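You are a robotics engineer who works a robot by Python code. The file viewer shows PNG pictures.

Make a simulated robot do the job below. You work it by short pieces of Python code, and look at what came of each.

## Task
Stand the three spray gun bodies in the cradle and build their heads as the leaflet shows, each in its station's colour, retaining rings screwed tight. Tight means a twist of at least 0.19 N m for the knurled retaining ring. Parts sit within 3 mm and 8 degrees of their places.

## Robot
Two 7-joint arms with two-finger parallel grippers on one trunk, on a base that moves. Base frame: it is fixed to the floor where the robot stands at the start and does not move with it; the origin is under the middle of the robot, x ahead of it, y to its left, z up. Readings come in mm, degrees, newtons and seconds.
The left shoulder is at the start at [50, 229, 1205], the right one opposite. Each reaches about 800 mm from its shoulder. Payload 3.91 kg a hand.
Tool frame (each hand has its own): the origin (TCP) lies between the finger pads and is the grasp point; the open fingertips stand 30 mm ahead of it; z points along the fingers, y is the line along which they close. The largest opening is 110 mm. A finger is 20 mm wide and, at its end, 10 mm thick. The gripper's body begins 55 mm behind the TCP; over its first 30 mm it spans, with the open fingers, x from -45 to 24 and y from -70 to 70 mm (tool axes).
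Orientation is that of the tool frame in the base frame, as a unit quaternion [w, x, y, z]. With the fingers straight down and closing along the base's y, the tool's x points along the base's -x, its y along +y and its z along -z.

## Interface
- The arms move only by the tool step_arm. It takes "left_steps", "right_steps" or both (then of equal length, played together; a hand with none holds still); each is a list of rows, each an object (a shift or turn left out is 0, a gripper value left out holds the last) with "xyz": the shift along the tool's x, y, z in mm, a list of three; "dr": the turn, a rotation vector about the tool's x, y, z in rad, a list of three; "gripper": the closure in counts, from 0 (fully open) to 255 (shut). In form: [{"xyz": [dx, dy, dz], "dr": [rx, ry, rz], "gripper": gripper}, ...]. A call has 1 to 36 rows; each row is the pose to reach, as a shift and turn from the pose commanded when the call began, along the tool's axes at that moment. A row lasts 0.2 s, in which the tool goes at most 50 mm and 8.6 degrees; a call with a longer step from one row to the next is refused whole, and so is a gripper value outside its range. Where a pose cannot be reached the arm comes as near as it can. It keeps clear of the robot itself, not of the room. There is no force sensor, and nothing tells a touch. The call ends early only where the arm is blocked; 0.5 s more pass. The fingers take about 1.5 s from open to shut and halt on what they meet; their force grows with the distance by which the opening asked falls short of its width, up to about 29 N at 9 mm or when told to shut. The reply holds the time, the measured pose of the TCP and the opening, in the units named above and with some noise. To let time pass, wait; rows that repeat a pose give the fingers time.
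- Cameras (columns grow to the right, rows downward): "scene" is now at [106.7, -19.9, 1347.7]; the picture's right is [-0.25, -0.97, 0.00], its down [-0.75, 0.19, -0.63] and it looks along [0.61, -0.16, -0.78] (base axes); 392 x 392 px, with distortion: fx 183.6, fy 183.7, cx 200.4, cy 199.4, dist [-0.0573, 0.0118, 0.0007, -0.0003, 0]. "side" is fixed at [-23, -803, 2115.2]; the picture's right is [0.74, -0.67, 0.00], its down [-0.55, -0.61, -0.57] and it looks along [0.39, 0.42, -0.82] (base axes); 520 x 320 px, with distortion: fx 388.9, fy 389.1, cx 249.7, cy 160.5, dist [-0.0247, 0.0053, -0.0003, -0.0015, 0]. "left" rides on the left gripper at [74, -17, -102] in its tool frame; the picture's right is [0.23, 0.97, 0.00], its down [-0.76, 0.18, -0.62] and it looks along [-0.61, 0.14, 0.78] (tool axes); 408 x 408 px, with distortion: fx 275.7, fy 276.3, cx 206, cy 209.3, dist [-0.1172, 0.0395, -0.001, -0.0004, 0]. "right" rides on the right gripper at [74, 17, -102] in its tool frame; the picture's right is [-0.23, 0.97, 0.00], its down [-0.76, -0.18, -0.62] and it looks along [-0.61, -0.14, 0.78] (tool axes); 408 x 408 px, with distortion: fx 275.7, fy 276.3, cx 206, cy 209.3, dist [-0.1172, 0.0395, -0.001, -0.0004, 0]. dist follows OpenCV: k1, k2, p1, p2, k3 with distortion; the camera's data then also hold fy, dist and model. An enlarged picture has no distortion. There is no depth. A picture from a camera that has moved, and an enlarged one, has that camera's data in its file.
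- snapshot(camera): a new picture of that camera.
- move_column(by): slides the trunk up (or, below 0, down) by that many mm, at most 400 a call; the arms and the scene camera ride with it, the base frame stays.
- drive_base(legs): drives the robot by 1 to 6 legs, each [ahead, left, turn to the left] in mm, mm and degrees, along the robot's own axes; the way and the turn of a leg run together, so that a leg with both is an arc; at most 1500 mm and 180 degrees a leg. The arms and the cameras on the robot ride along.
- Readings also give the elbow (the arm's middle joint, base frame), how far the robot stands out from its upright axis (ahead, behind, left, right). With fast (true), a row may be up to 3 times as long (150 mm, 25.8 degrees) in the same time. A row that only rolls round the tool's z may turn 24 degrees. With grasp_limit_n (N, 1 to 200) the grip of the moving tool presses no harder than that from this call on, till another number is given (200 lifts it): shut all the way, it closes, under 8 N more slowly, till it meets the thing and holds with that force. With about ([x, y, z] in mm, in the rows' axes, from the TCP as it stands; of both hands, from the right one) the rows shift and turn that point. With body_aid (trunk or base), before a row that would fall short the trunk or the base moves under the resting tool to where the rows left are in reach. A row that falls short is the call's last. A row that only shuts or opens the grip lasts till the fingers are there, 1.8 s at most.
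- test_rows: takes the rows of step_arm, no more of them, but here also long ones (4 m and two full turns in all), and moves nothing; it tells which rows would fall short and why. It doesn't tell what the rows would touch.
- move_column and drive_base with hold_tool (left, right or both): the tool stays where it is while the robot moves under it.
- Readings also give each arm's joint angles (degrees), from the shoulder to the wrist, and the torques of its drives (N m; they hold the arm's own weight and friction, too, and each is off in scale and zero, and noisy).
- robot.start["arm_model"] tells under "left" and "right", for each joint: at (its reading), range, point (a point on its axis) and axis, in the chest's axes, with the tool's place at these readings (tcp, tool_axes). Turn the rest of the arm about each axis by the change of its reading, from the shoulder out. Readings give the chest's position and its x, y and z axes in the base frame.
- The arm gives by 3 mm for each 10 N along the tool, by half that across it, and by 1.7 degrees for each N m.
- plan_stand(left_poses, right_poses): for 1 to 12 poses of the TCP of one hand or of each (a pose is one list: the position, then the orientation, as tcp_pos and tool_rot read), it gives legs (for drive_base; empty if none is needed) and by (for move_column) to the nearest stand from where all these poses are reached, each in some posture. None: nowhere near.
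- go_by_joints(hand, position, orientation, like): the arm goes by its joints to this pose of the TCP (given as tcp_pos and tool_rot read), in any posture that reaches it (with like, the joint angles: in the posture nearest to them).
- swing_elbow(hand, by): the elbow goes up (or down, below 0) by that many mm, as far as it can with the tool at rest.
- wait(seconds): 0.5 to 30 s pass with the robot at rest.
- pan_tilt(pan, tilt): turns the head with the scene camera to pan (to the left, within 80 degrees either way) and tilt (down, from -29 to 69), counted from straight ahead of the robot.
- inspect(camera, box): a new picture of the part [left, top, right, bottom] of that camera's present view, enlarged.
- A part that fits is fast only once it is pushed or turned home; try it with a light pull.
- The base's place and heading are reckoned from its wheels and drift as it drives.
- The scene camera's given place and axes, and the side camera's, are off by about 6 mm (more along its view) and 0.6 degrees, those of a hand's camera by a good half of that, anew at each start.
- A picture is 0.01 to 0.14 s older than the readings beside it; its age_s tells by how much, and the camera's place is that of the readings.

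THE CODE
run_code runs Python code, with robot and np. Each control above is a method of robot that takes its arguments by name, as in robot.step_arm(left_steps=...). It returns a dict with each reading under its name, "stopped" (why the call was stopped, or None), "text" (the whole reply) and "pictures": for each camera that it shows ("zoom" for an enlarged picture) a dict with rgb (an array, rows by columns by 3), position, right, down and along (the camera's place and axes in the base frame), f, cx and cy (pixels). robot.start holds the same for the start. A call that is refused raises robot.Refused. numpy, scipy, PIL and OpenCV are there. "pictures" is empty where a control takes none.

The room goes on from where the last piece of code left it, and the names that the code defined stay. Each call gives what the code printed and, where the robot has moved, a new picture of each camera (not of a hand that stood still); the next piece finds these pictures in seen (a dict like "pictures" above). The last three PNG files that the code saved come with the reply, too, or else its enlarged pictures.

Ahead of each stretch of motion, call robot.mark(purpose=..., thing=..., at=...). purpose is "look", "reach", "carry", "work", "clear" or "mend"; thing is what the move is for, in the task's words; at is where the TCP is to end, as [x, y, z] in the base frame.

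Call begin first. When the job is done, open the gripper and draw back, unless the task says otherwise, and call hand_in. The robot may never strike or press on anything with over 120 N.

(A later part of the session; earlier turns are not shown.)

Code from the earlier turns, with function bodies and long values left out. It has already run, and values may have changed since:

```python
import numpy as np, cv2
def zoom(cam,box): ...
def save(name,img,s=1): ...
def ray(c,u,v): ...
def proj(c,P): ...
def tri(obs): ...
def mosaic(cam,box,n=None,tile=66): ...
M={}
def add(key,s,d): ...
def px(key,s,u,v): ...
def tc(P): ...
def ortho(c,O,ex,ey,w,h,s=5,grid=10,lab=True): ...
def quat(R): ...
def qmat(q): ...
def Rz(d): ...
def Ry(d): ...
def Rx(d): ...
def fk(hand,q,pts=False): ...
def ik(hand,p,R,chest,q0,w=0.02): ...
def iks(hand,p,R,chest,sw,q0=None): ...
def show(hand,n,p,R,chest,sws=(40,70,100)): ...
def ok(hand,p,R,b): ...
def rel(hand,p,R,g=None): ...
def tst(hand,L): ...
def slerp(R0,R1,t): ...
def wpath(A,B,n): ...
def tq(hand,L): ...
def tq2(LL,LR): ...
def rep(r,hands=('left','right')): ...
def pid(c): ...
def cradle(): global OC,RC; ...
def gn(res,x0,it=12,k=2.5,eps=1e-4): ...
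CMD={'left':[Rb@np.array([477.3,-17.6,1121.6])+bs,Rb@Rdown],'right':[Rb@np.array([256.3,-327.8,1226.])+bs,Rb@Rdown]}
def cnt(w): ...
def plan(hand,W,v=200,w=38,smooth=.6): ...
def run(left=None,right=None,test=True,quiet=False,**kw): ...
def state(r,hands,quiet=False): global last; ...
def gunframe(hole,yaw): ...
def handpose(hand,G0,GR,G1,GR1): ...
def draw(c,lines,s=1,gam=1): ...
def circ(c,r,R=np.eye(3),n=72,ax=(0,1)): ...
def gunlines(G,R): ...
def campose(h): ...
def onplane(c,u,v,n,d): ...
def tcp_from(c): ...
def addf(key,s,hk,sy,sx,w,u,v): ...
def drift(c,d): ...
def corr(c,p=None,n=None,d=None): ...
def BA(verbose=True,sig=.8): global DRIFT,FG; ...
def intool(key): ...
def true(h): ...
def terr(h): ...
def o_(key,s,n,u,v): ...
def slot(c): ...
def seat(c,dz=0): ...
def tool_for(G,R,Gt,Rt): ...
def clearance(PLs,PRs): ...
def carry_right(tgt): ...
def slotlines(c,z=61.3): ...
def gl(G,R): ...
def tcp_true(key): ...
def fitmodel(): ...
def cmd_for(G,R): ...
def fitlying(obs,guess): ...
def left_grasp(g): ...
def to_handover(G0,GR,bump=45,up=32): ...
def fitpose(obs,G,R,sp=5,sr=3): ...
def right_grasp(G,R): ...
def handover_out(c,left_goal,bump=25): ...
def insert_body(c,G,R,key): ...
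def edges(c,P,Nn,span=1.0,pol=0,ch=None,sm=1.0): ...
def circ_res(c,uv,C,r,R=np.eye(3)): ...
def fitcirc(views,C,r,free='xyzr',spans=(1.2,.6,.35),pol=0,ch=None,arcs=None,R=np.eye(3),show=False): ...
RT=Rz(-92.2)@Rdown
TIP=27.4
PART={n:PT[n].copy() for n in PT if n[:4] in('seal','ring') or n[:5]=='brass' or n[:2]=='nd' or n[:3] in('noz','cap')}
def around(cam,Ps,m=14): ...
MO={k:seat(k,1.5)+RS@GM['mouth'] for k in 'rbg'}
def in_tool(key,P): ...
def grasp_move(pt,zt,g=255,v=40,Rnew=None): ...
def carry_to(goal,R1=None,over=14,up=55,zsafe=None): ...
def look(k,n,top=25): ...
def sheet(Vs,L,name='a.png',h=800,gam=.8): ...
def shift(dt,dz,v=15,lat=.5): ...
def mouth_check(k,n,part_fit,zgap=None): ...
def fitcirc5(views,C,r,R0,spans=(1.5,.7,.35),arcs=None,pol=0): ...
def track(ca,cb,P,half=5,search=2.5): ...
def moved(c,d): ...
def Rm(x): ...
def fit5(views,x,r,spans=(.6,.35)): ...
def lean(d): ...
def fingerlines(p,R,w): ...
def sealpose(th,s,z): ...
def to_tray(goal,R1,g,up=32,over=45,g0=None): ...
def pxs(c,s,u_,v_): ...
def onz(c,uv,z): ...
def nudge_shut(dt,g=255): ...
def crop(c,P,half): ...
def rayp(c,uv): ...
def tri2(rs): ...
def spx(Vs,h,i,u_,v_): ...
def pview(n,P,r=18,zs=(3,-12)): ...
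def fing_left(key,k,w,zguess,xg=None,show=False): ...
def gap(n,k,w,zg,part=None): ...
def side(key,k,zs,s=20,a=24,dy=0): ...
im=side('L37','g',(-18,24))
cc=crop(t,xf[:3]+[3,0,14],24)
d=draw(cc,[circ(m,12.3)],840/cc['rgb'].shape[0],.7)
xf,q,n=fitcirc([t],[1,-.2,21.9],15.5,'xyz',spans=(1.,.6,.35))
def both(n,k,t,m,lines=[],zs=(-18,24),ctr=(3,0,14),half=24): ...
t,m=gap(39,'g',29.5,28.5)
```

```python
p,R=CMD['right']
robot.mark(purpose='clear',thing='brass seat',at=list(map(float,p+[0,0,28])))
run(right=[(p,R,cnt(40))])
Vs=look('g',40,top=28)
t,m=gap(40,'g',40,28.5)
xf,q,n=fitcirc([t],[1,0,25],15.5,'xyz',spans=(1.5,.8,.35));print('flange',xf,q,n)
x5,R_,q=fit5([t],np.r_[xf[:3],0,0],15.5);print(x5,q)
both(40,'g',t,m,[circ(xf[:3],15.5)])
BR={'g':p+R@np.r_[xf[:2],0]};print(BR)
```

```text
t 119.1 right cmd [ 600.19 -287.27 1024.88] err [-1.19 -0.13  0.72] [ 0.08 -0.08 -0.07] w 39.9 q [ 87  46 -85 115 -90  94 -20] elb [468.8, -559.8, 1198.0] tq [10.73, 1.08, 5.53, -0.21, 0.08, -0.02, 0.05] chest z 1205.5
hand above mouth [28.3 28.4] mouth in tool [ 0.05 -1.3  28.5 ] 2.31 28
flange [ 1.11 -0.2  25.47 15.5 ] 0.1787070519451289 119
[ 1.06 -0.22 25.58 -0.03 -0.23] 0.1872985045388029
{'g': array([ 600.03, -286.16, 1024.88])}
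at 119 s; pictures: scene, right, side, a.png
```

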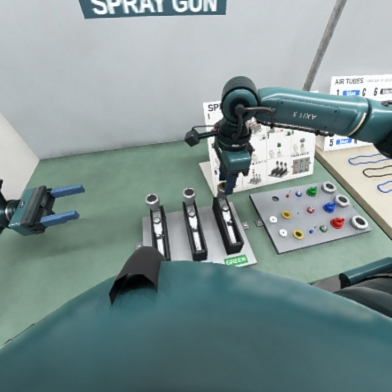

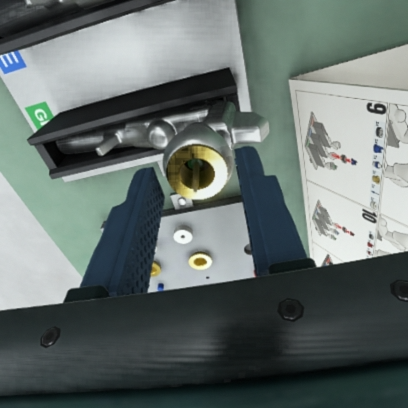

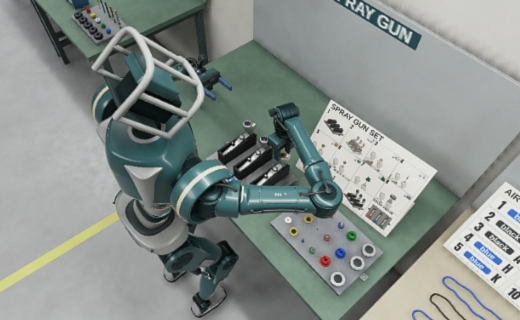

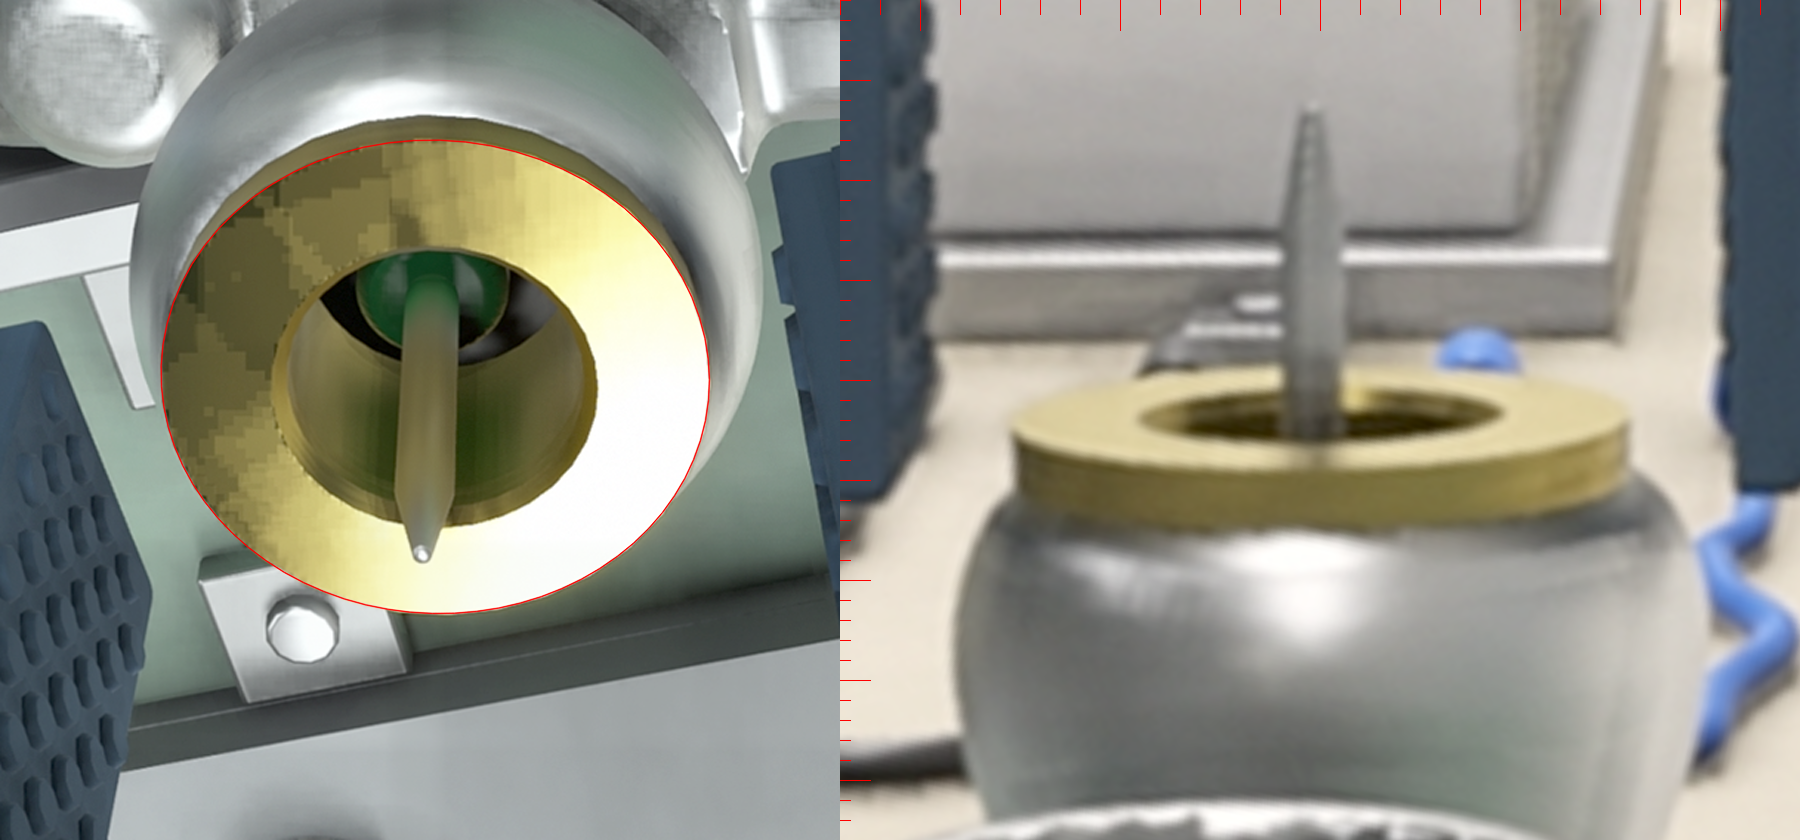

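```python
goal=np.r_[PART['nozG'][:2],868.3+TIP]+[1,.8,.3]
robot.mark(purpose='reach',thing='green nozzle',at=list(map(float,goal)))
P=to_tray(goal,RT,cnt(36),up=28,over=55);print(len(P))
run(right=P);terr('right')
t=pview(41,PART['nozG'],r=15,zs=(3,-20));e=in_tool('R41',PART['nozG']);print(e)
sheet([t,t],([],[circ(e,3.3),circ(e+[0,0,11],11.5),circ(e+[0,0,18.1],11.5)]),'a.png',h=900)
```

```text
16
t 122.7 right cmd [ 465.85 -575.97  896.  ] err [ 0.15 -0.93  1.8 ] [ 0.08 -0.24 -0.07] w 36.0 q [  70  100  -96  120 -100   66  -67] elb [205.1, -657.4, 1213.5] tq [2.57, 4.2, 4.47, 0.62, 0.0, -0.1, 0.08] chest z 1201.3
right cam err [ 0.24 -0.44 -0.32] [ 0.05 -0.18 -0.  ]
[-0.42 -1.26 11.54]
at 123 s; pictures: scene, right, side, a.png
```

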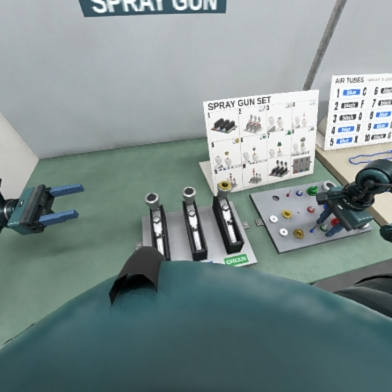

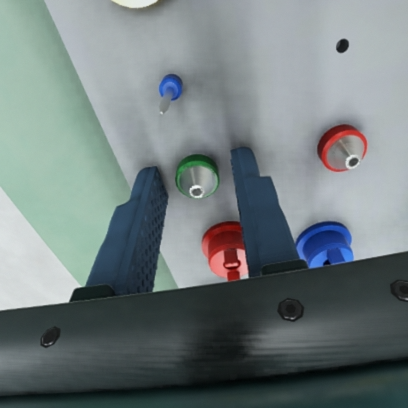

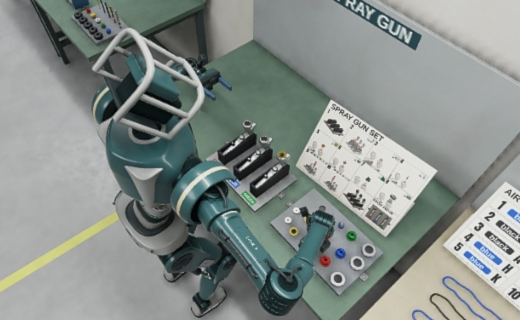

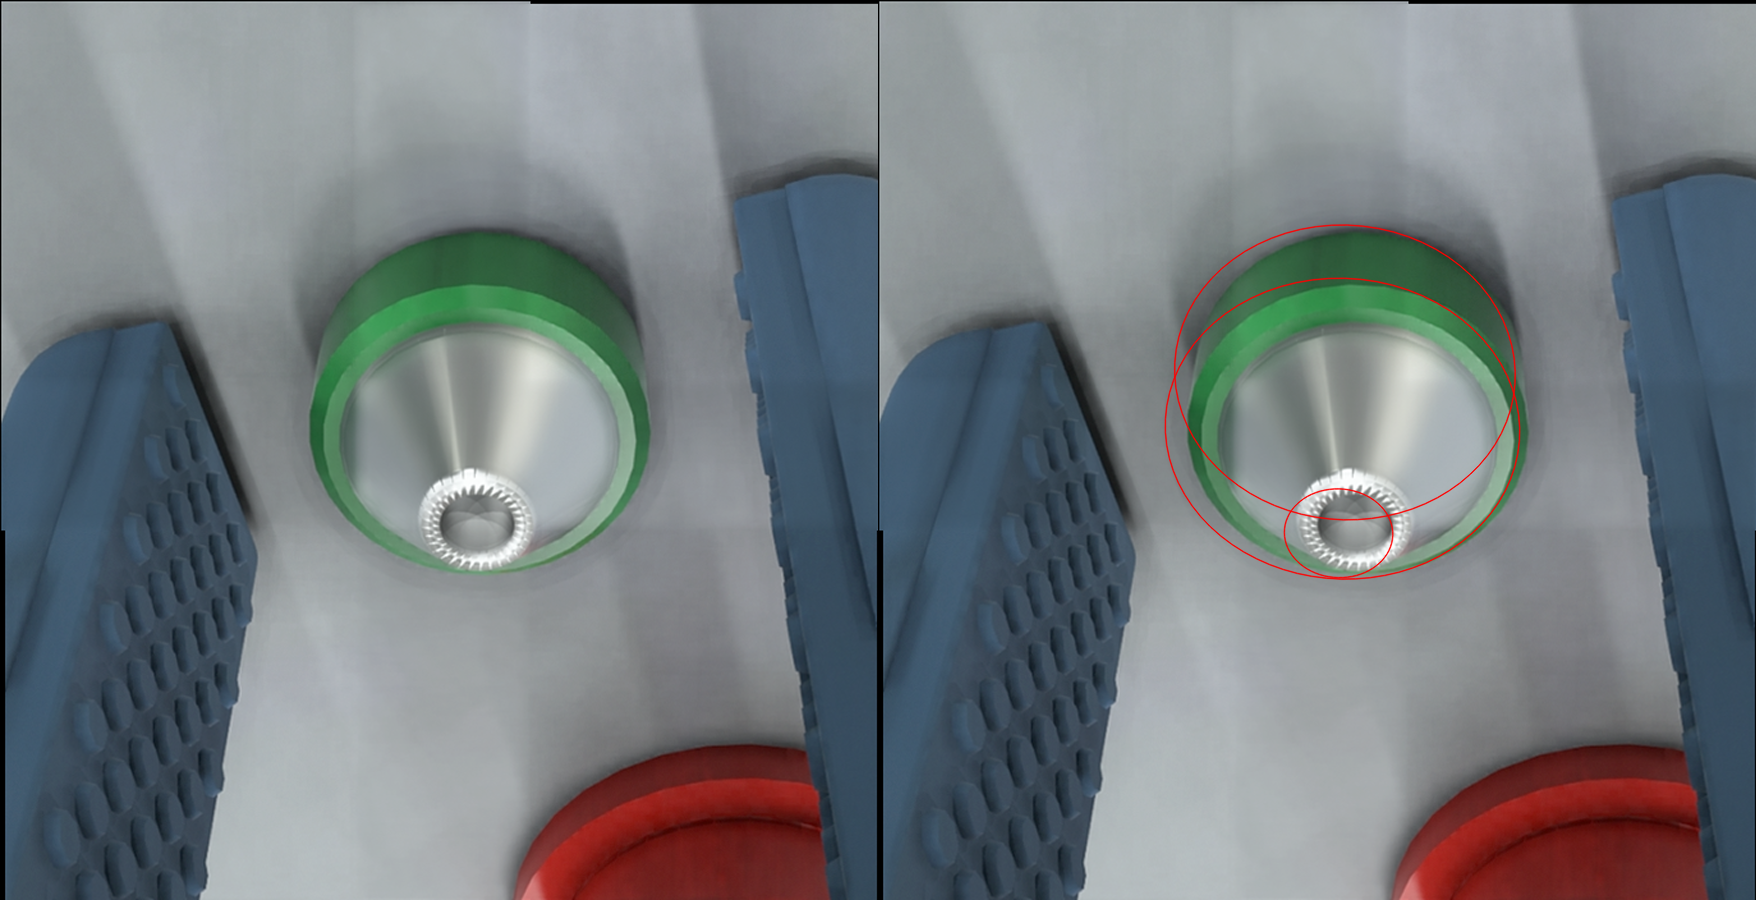

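```python
G_=[-1,1,-0.]
xa,q,n=fitcirc([t],e+[0,1,11],11,'xyr',spans=(1.,.6,.35),arcs=[(-150,150)]);print('band top',xa,q,n)
xb,q,n=fitcirc([t],np.r_[xa[:2],29.6],xa[3],'z',arcs=[(-70,70)],spans=(1.,.6,.35));print('band foot',xb,q,n)
xt,q,n=fitcirc([t],np.r_[xa[:2],12.5],3.5,'zr',spans=(.8,.5,.35));print('top',xt,q,n)
xa2,q,n=fitcirc([t],xa[:3],11,'xyz',spans=(.6,.35),arcs=[(-150,150)]);print('band top r11',xa2,q,n)
p,R=CMD['right'];run(right=[(p,R,255)])
t=pview(42,PART['nozG'],r=15,zs=(3,-20))
xa,q,n=fitcirc([t],xa2[:3],11,'xyz',spans=(.8,.5,.35),arcs=[(-150,150)]);print('band top',xa,q,n)
sheet([t,t],([],[circ(xa[:3],11),circ(xb[:3],xb[3]),circ(xt[:3],xt[3])]),'a.png',h=900)
```

```text
band top [-0.69 -0.31 22.54 11.06] 0.23553799275154755 117
band foot [-0.69 -0.31 29.7  11.06] 0.4681804971355471 111
top [-0.69 -0.31 12.16  2.92] 2.1641967728348965 107
band top r11 [-0.29 -0.2  21.89 11.  ] 0.258782900925096 117
t 123.5 right cmd [ 465.85 -575.97  896.  ] err [ 0.05 -0.73  1.6 ] [ 0.08 -0.08 -0.07] w 20.9 q [  70  100  -96  120 -100   66  -66] elb [206.9, -659.4, 1211.3] tq [3.09, 4.62, 4.8, 0.55, 0.09, -0.02, 0.04] chest z 1201.2
band top [-0.56 -0.14 21.54 11.  ] 0.23597059825262318 93
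at 124 s; pictures: scene, right, side, a.png
```

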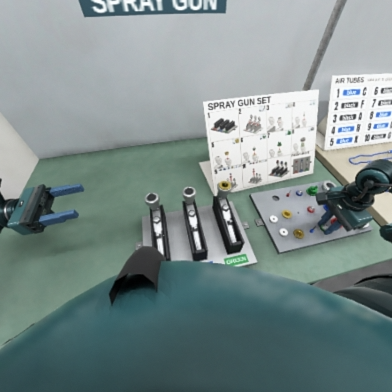

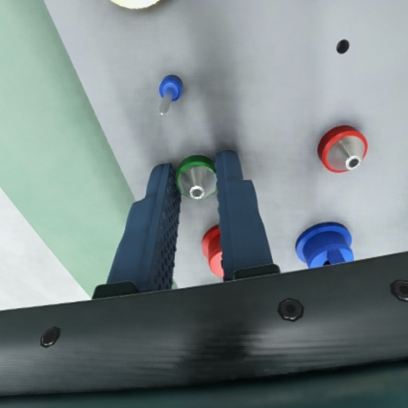

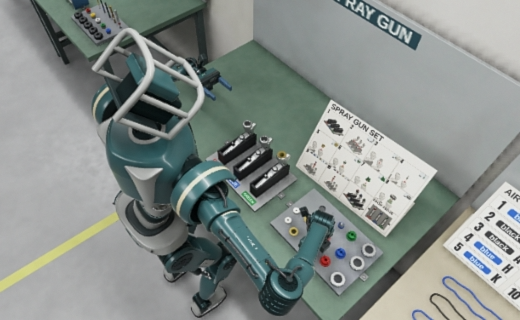

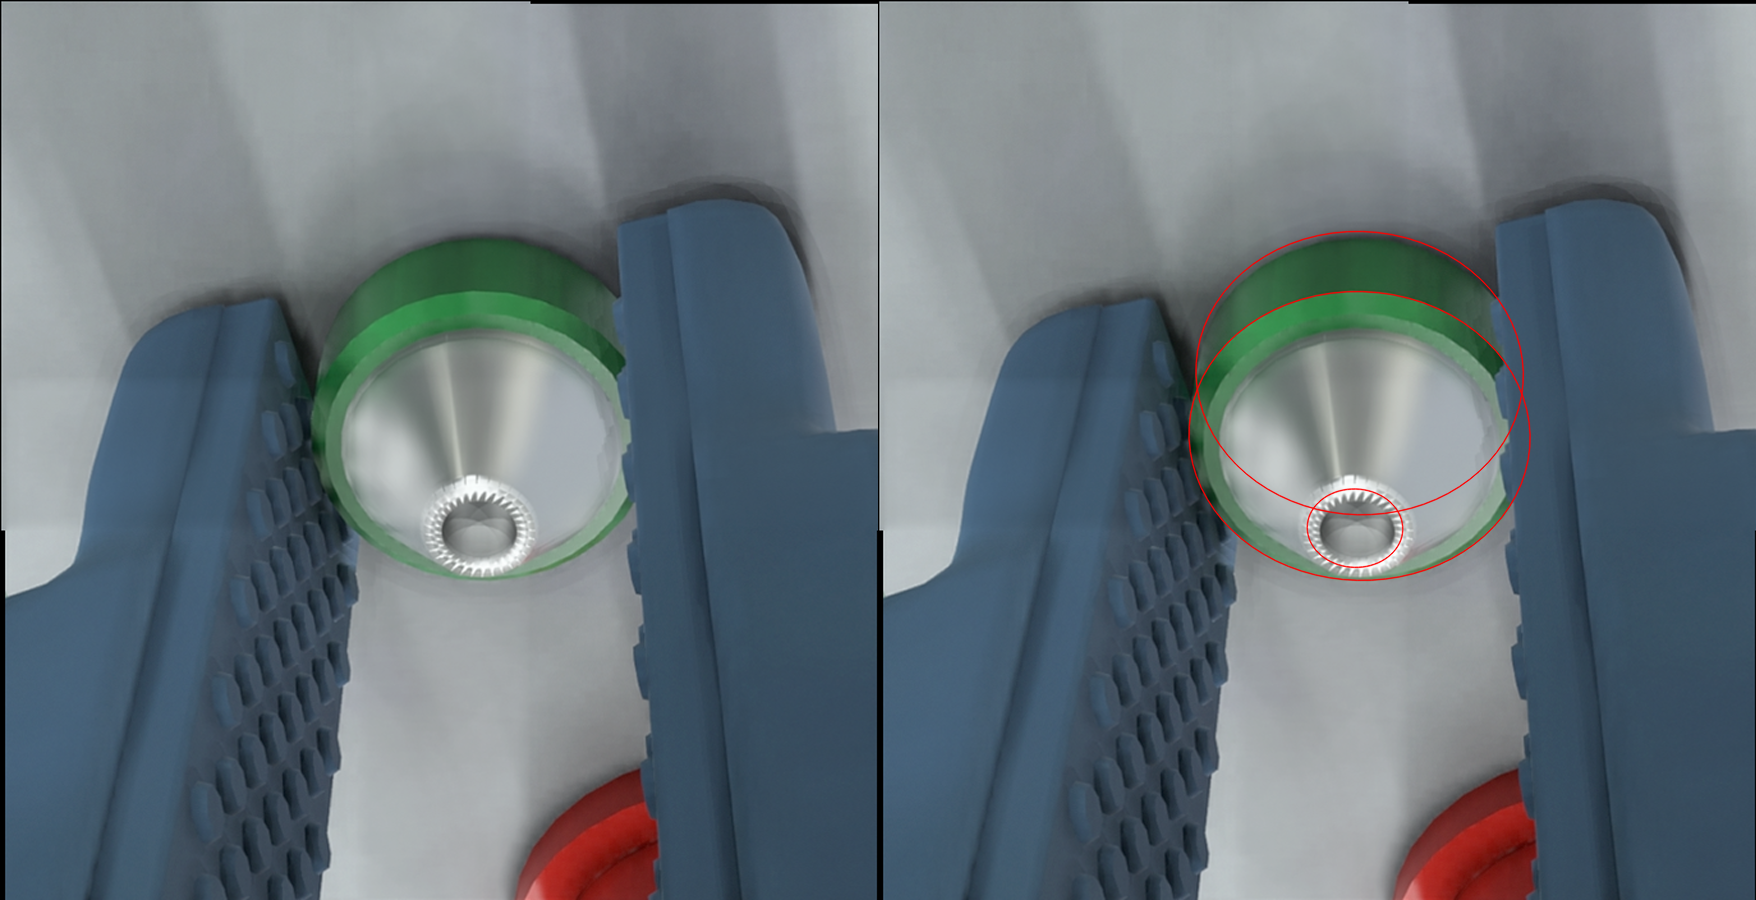

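```python
goal=np.r_[(BR['g']-RT@np.r_[xa[:2],0])[:2],997+19+4+41]
robot.mark(purpose='carry',thing='green nozzle',at=list(map(float,np.r_[goal[:2],1029])))
run(right=carry_to(goal,RT,over=8));terr('right')
Vs=look('g',43,top=50)
t=intool('R43');o,_=fing_left('L43','g',20.9,64);print(o)
xf,q,n=fitcirc([t],[-.5,0,np.mean(o)-3],15.5,'xyz',spans=(1.5,.8,.35),arcs=[(-100,100)]);print('flange',xf,q,n)
xf2,q,n=fitcirc([t],[-.5,0,np.mean(o)-3],15.5,'xy',spans=(1.5,.8,.35),arcs=[(-100,100)]);print('flange',xf2,q,n)
xa,q,n=fitcirc([t],xa[:3],11,'xyz',spans=(.8,.5,.35),arcs=[(-150,150)]);print('band top',xa,q,n)
both(43,'g',t,[2,0,50],[circ(xf2[:3],15.5)],zs=(-2,48),half=28)
```

```text
t 127.0 right cmd [ 600.19 -285.61 1061.  ] err [ 0.51 -0.69  0.5 ] [ 0.08 -0.24 -0.07] w 20.9 q [ 91  45 -82 114 -86  97 -19] elb [472.2, -559.1, 1212.7] tq [10.82, 1.26, 5.62, -0.48, 0.07, -0.11, 0.07] chest z 1205.6
right cam err [-0.44 -0.97  1.03] [ 0.12 -0.05 -0.01]
[np.float64(63.29999999999979), np.float64(63.19999999999979)]
flange [-0.8  -2.11 64.28 15.5 ] 0.30892769006930154 102
flange [ 0.58 -1.63 60.25 15.5 ] 0.6643207358193607 107
band top [-0.51 -0.13 21.53 11.  ] 0.3642479979229992 90
at 127 s; pictures: scene, right, side, a.png
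```

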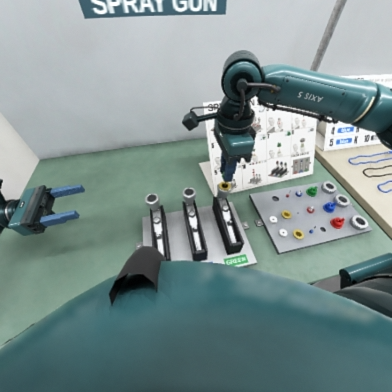

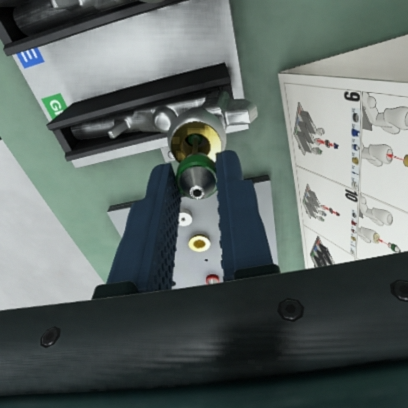

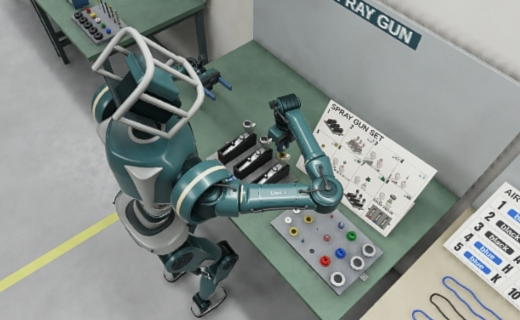

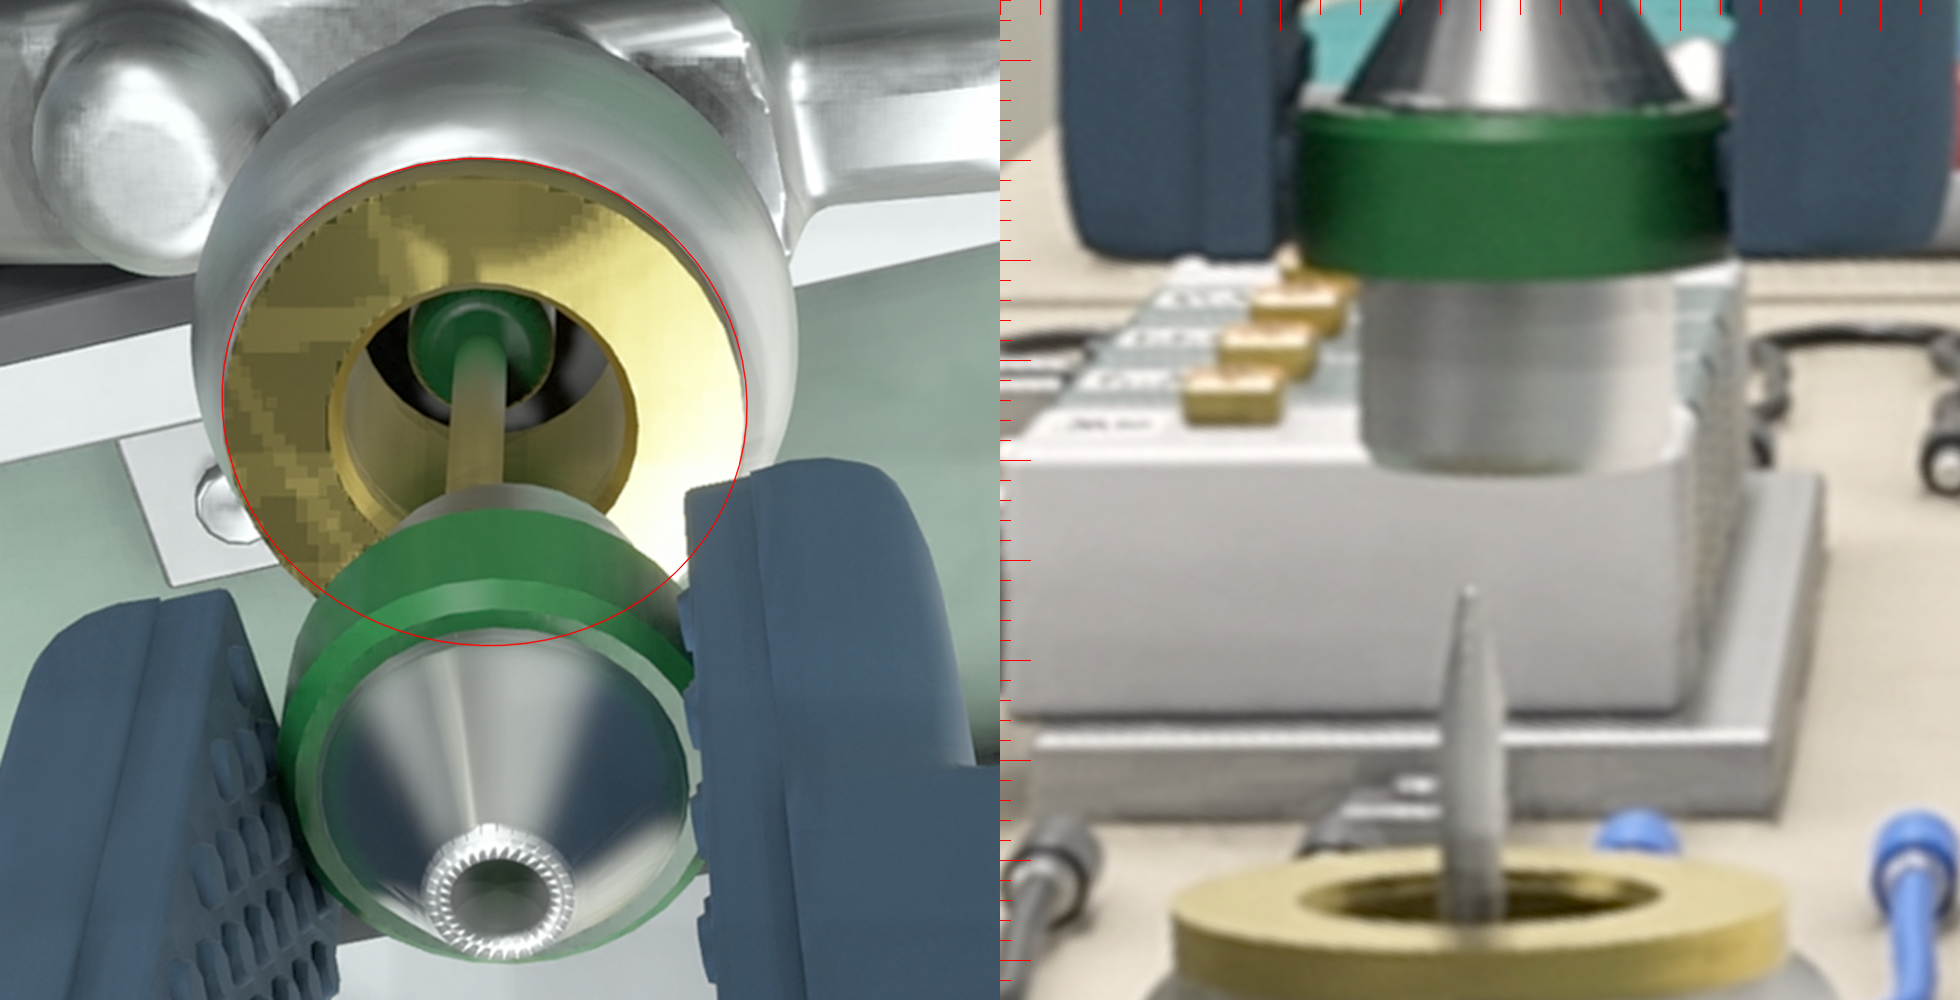

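```python
def brass_in(t,z,xy):
    a,q,n=fitcirc([t],np.r_[xy,z],9.22,'xy',spans=(.7,.5,.35),arcs=[(-110,110)]);print('hole',a,round(q,2),n)
    b,q,n=fitcirc([t],np.r_[a[:2],z+3],15.5,'xy',spans=(.7,.5,.35),arcs=[(-70,70)]);print('flange foot',b,round(q,2),n)
    c,q,n=fitcirc([t],a[:3],9.22,'xyz',spans=(.5,.35),arcs=[(-110,110)]);print('hole, free',c,round(q,2),n)
    return (a[:3]+b[:3]-[0,0,3])/2
hb=brass_in(t,60.4,[-.5,-2])
both(43,'g',t,[2,0,50],[circ(hb,9.22),circ(hb,15.5)],zs=(-2,48),half=28)
```

```text
hole [-0.39 -1.99 60.4   9.22] 0.2 108
flange foot [-0.5  -1.98 63.4  15.5 ] 0.29 120
hole, free [-0.49 -2.02 60.66  9.22] 0.22 107
at 127 s; pictures: a.png
```

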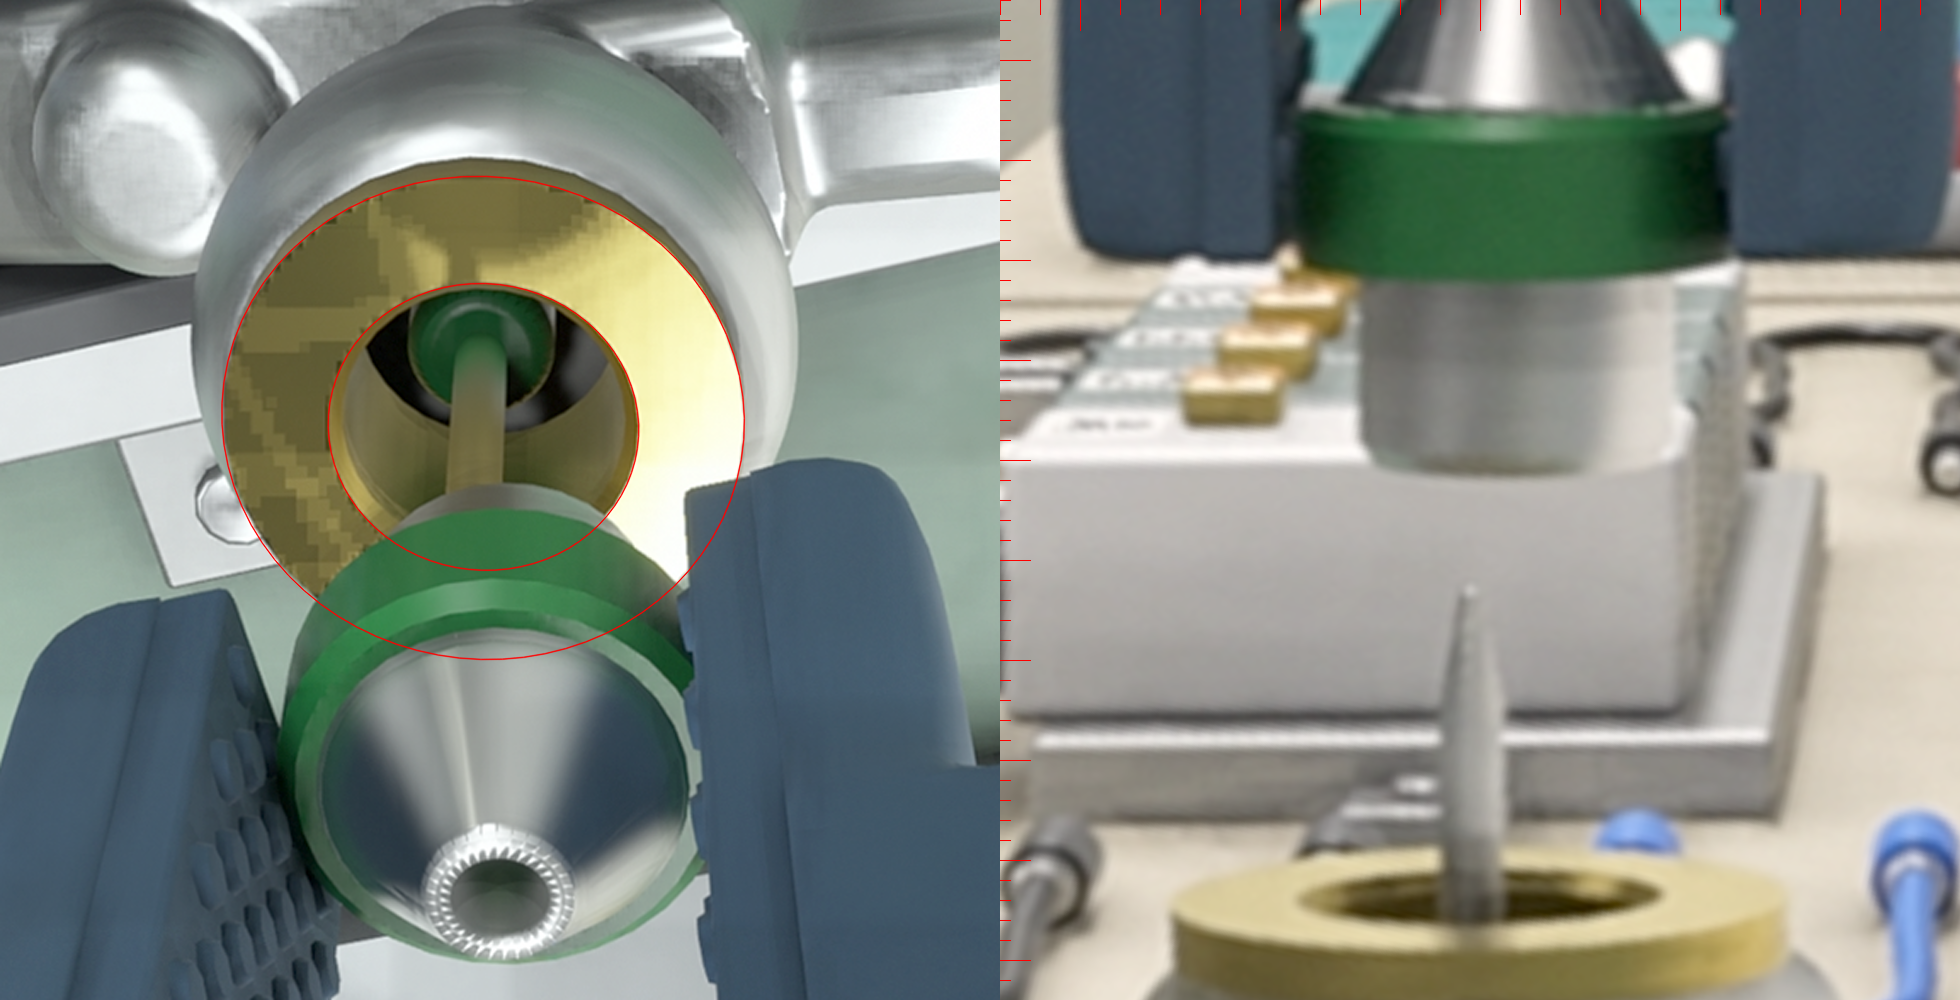

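```python
run(right=shift([0,-1.0],18.5,v=30,lat=.2));terr('right')
Vs=look('g',44,top=36)
t=intool('R44');o,_=fing_left('L44','g',20.9,45);print(o)
hb=brass_in(t,np.mean(o)-2.85,[-.5,-.3])
xa,q,n=fitcirc([t],xa[:3],11,'xyz',spans=(.8,.5,.35),arcs=[(-150,150)]);print('band top',xa,q,n)
both(44,'g',t,[2,0,40],[circ(hb,9.22),circ(hb,15.5)],zs=(-6,36),half=26)
```

```text
t 128.2 right cmd [ 599.19 -285.57 1042.5 ] err [-0.39 -0.83  1.1 ] [-0.   -0.16 -0.07] w 20.9 q [ 89  46 -83 114 -88  96 -19] elb [470.1, -556.8, 1200.3] tq [10.67, 1.17, 5.54, -0.14, 0.0, -0.13, 0.08] chest z 1205.6
right cam err [-1.56 -0.07  1.18] [ 0.15 -0.09  0.01]
[np.float64(46.09999999999982), np.float64(46.29999999999982)]
hole [-0.24 -0.18 43.35  9.22] 1.08 97
flange foot [ 0.02  0.   46.35 15.5 ] 0.28 120
hole, free [ 0.39  0.03 41.96  9.22] 0.99 101
band top [-0.53 -0.13 21.56 11.  ] 0.3280235130881799 92
at 128 s; pictures: scene, right, side, a.png
```

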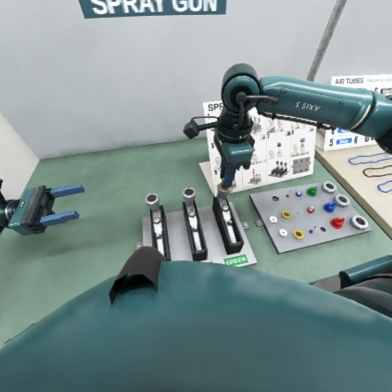

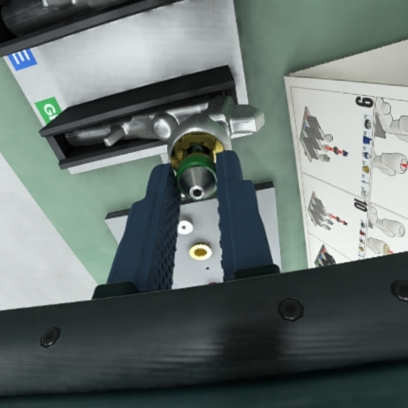

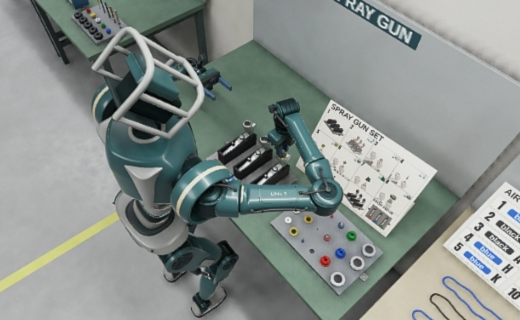

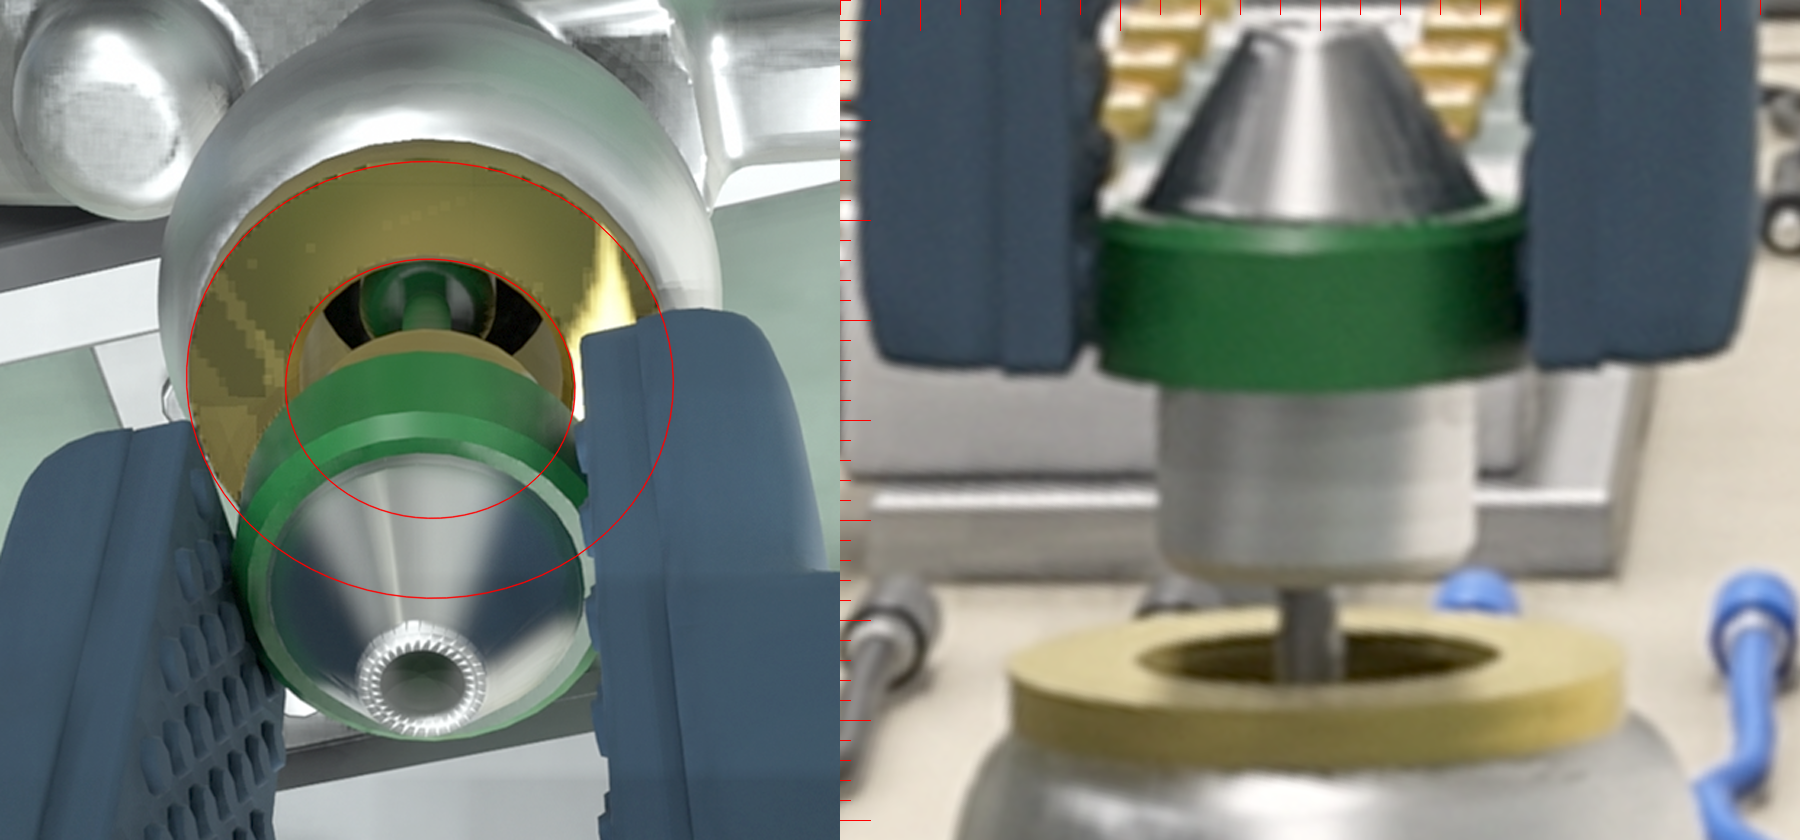

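```python
run(right=shift([.5,.35],14.3,v=22,lat=.15));terr('right')
Vs=look('g',45,top=36)
t=intool('R45');o,_=fing_left('L45','g',20.9,31.5);print(o)
xa,q,n=fitcirc([t],xa[:3],11,'xyz',spans=(.8,.5,.35),arcs=[(-150,150)]);print('band top',xa,q,n)
both(45,'g',t,[2,0,30],[],zs=(-12,30),half=26)
```

```text
t 129.4 right cmd [ 599.56 -285.08 1028.2 ] err [ 0.44 -0.52  1.9 ] [ 0.08 -0.24 -0.07] w 20.9 q [ 89  46 -86 114 -90  93 -19] elb [470.5, -557.7, 1199.5] tq [11.11, 1.52, 5.35, -0.09, 0.2, -0.08, 0.02] chest z 1204.7
right cam err [-0.43 -0.27  0.43] [ 0.13 -0.01 -0.04]
[np.float64(31.3999999999998), np.float64(31.299999999999798)]
band top [-0.5  -0.11 21.51 11.  ] 0.3058460961678068 89
at 129 s; pictures: scene, right, side, a.png
```

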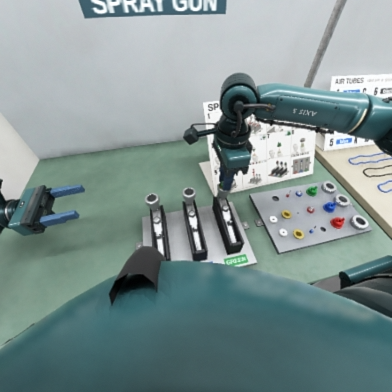

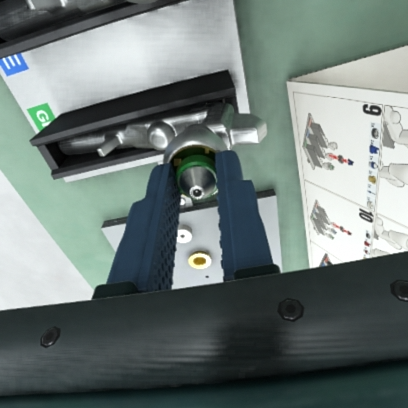

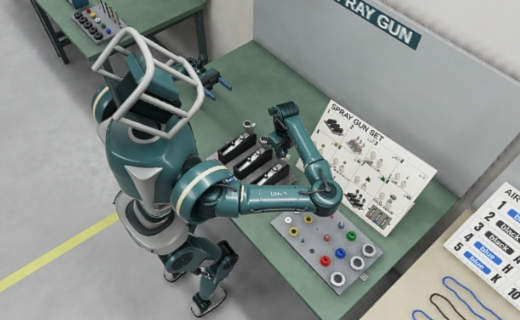

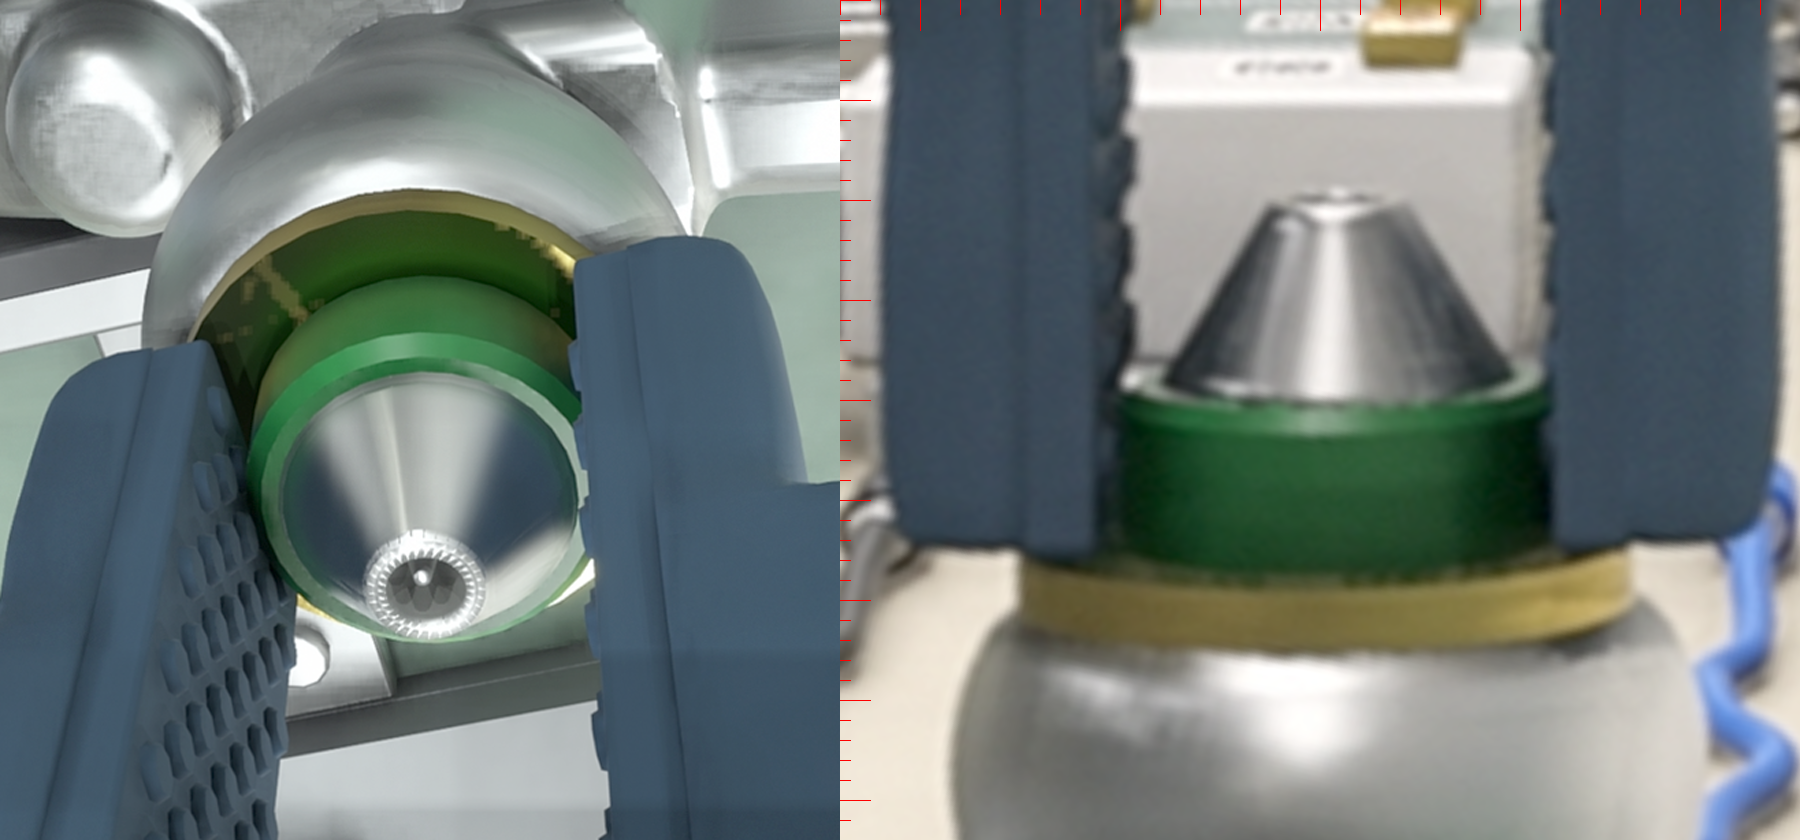

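```python
p,R=CMD['right']
robot.mark(purpose='clear',thing='green nozzle',at=list(map(float,p+[0,0,26])))
run(right=[(p,R,cnt(32))],quiet=True)
Vs=look('g',46,top=36)
t=intool('R46');xa,q,n=fitcirc([t],xa[:3],11,'xyz',spans=(.8,.5,.35),arcs=[(-150,150)]);print('band top',xa,q,n)
both(46,'g',t,[2,0,30],[],zs=(-12,30),half=26)
assert abs(xa[2]-21.6)<1
goal=np.r_[PART['capG'][:2],875+TIP]+[1,.8,.3]
robot.mark(purpose='reach',thing='green air cap',at=list(map(float,goal)))
P=to_tray(goal,RT,cnt(42),up=26,over=55);print(len(P))
run(right=P);terr('right')
t=pview(47,PART['capG'],r=20,zs=(14,-20));e=in_tool('R47',PART['capG']);print(e)
sheet([t,t],([],[circ(e,13.5),circ(e+[0,0,19],17.5)]),'b.png',h=900)
```

```text
band top [-0.52 -0.13 21.41 11.  ] 0.28781174628160305 119
17
t 133.7 right cmd [ 604.94 -631.59  902.7 ] err [-1.54  0.09 18.7 ] [-0.72  0.74  0.01] w 42.9 q [ 78  79 -92  86 -92  76 -81] elb [317.5, -647.0, 1181.1] tq [-2.71, -0.85, -3.48, -0.06, 0.44, -1.89, 0.24] chest z 1202.5
right cam err [-0.61 -0.88 19.42] [-0.73  0.79 -0.04]
[ 0.55  0.1  37.13]
at 134 s; pictures: scene, right, left, side, a.png, b.png
```

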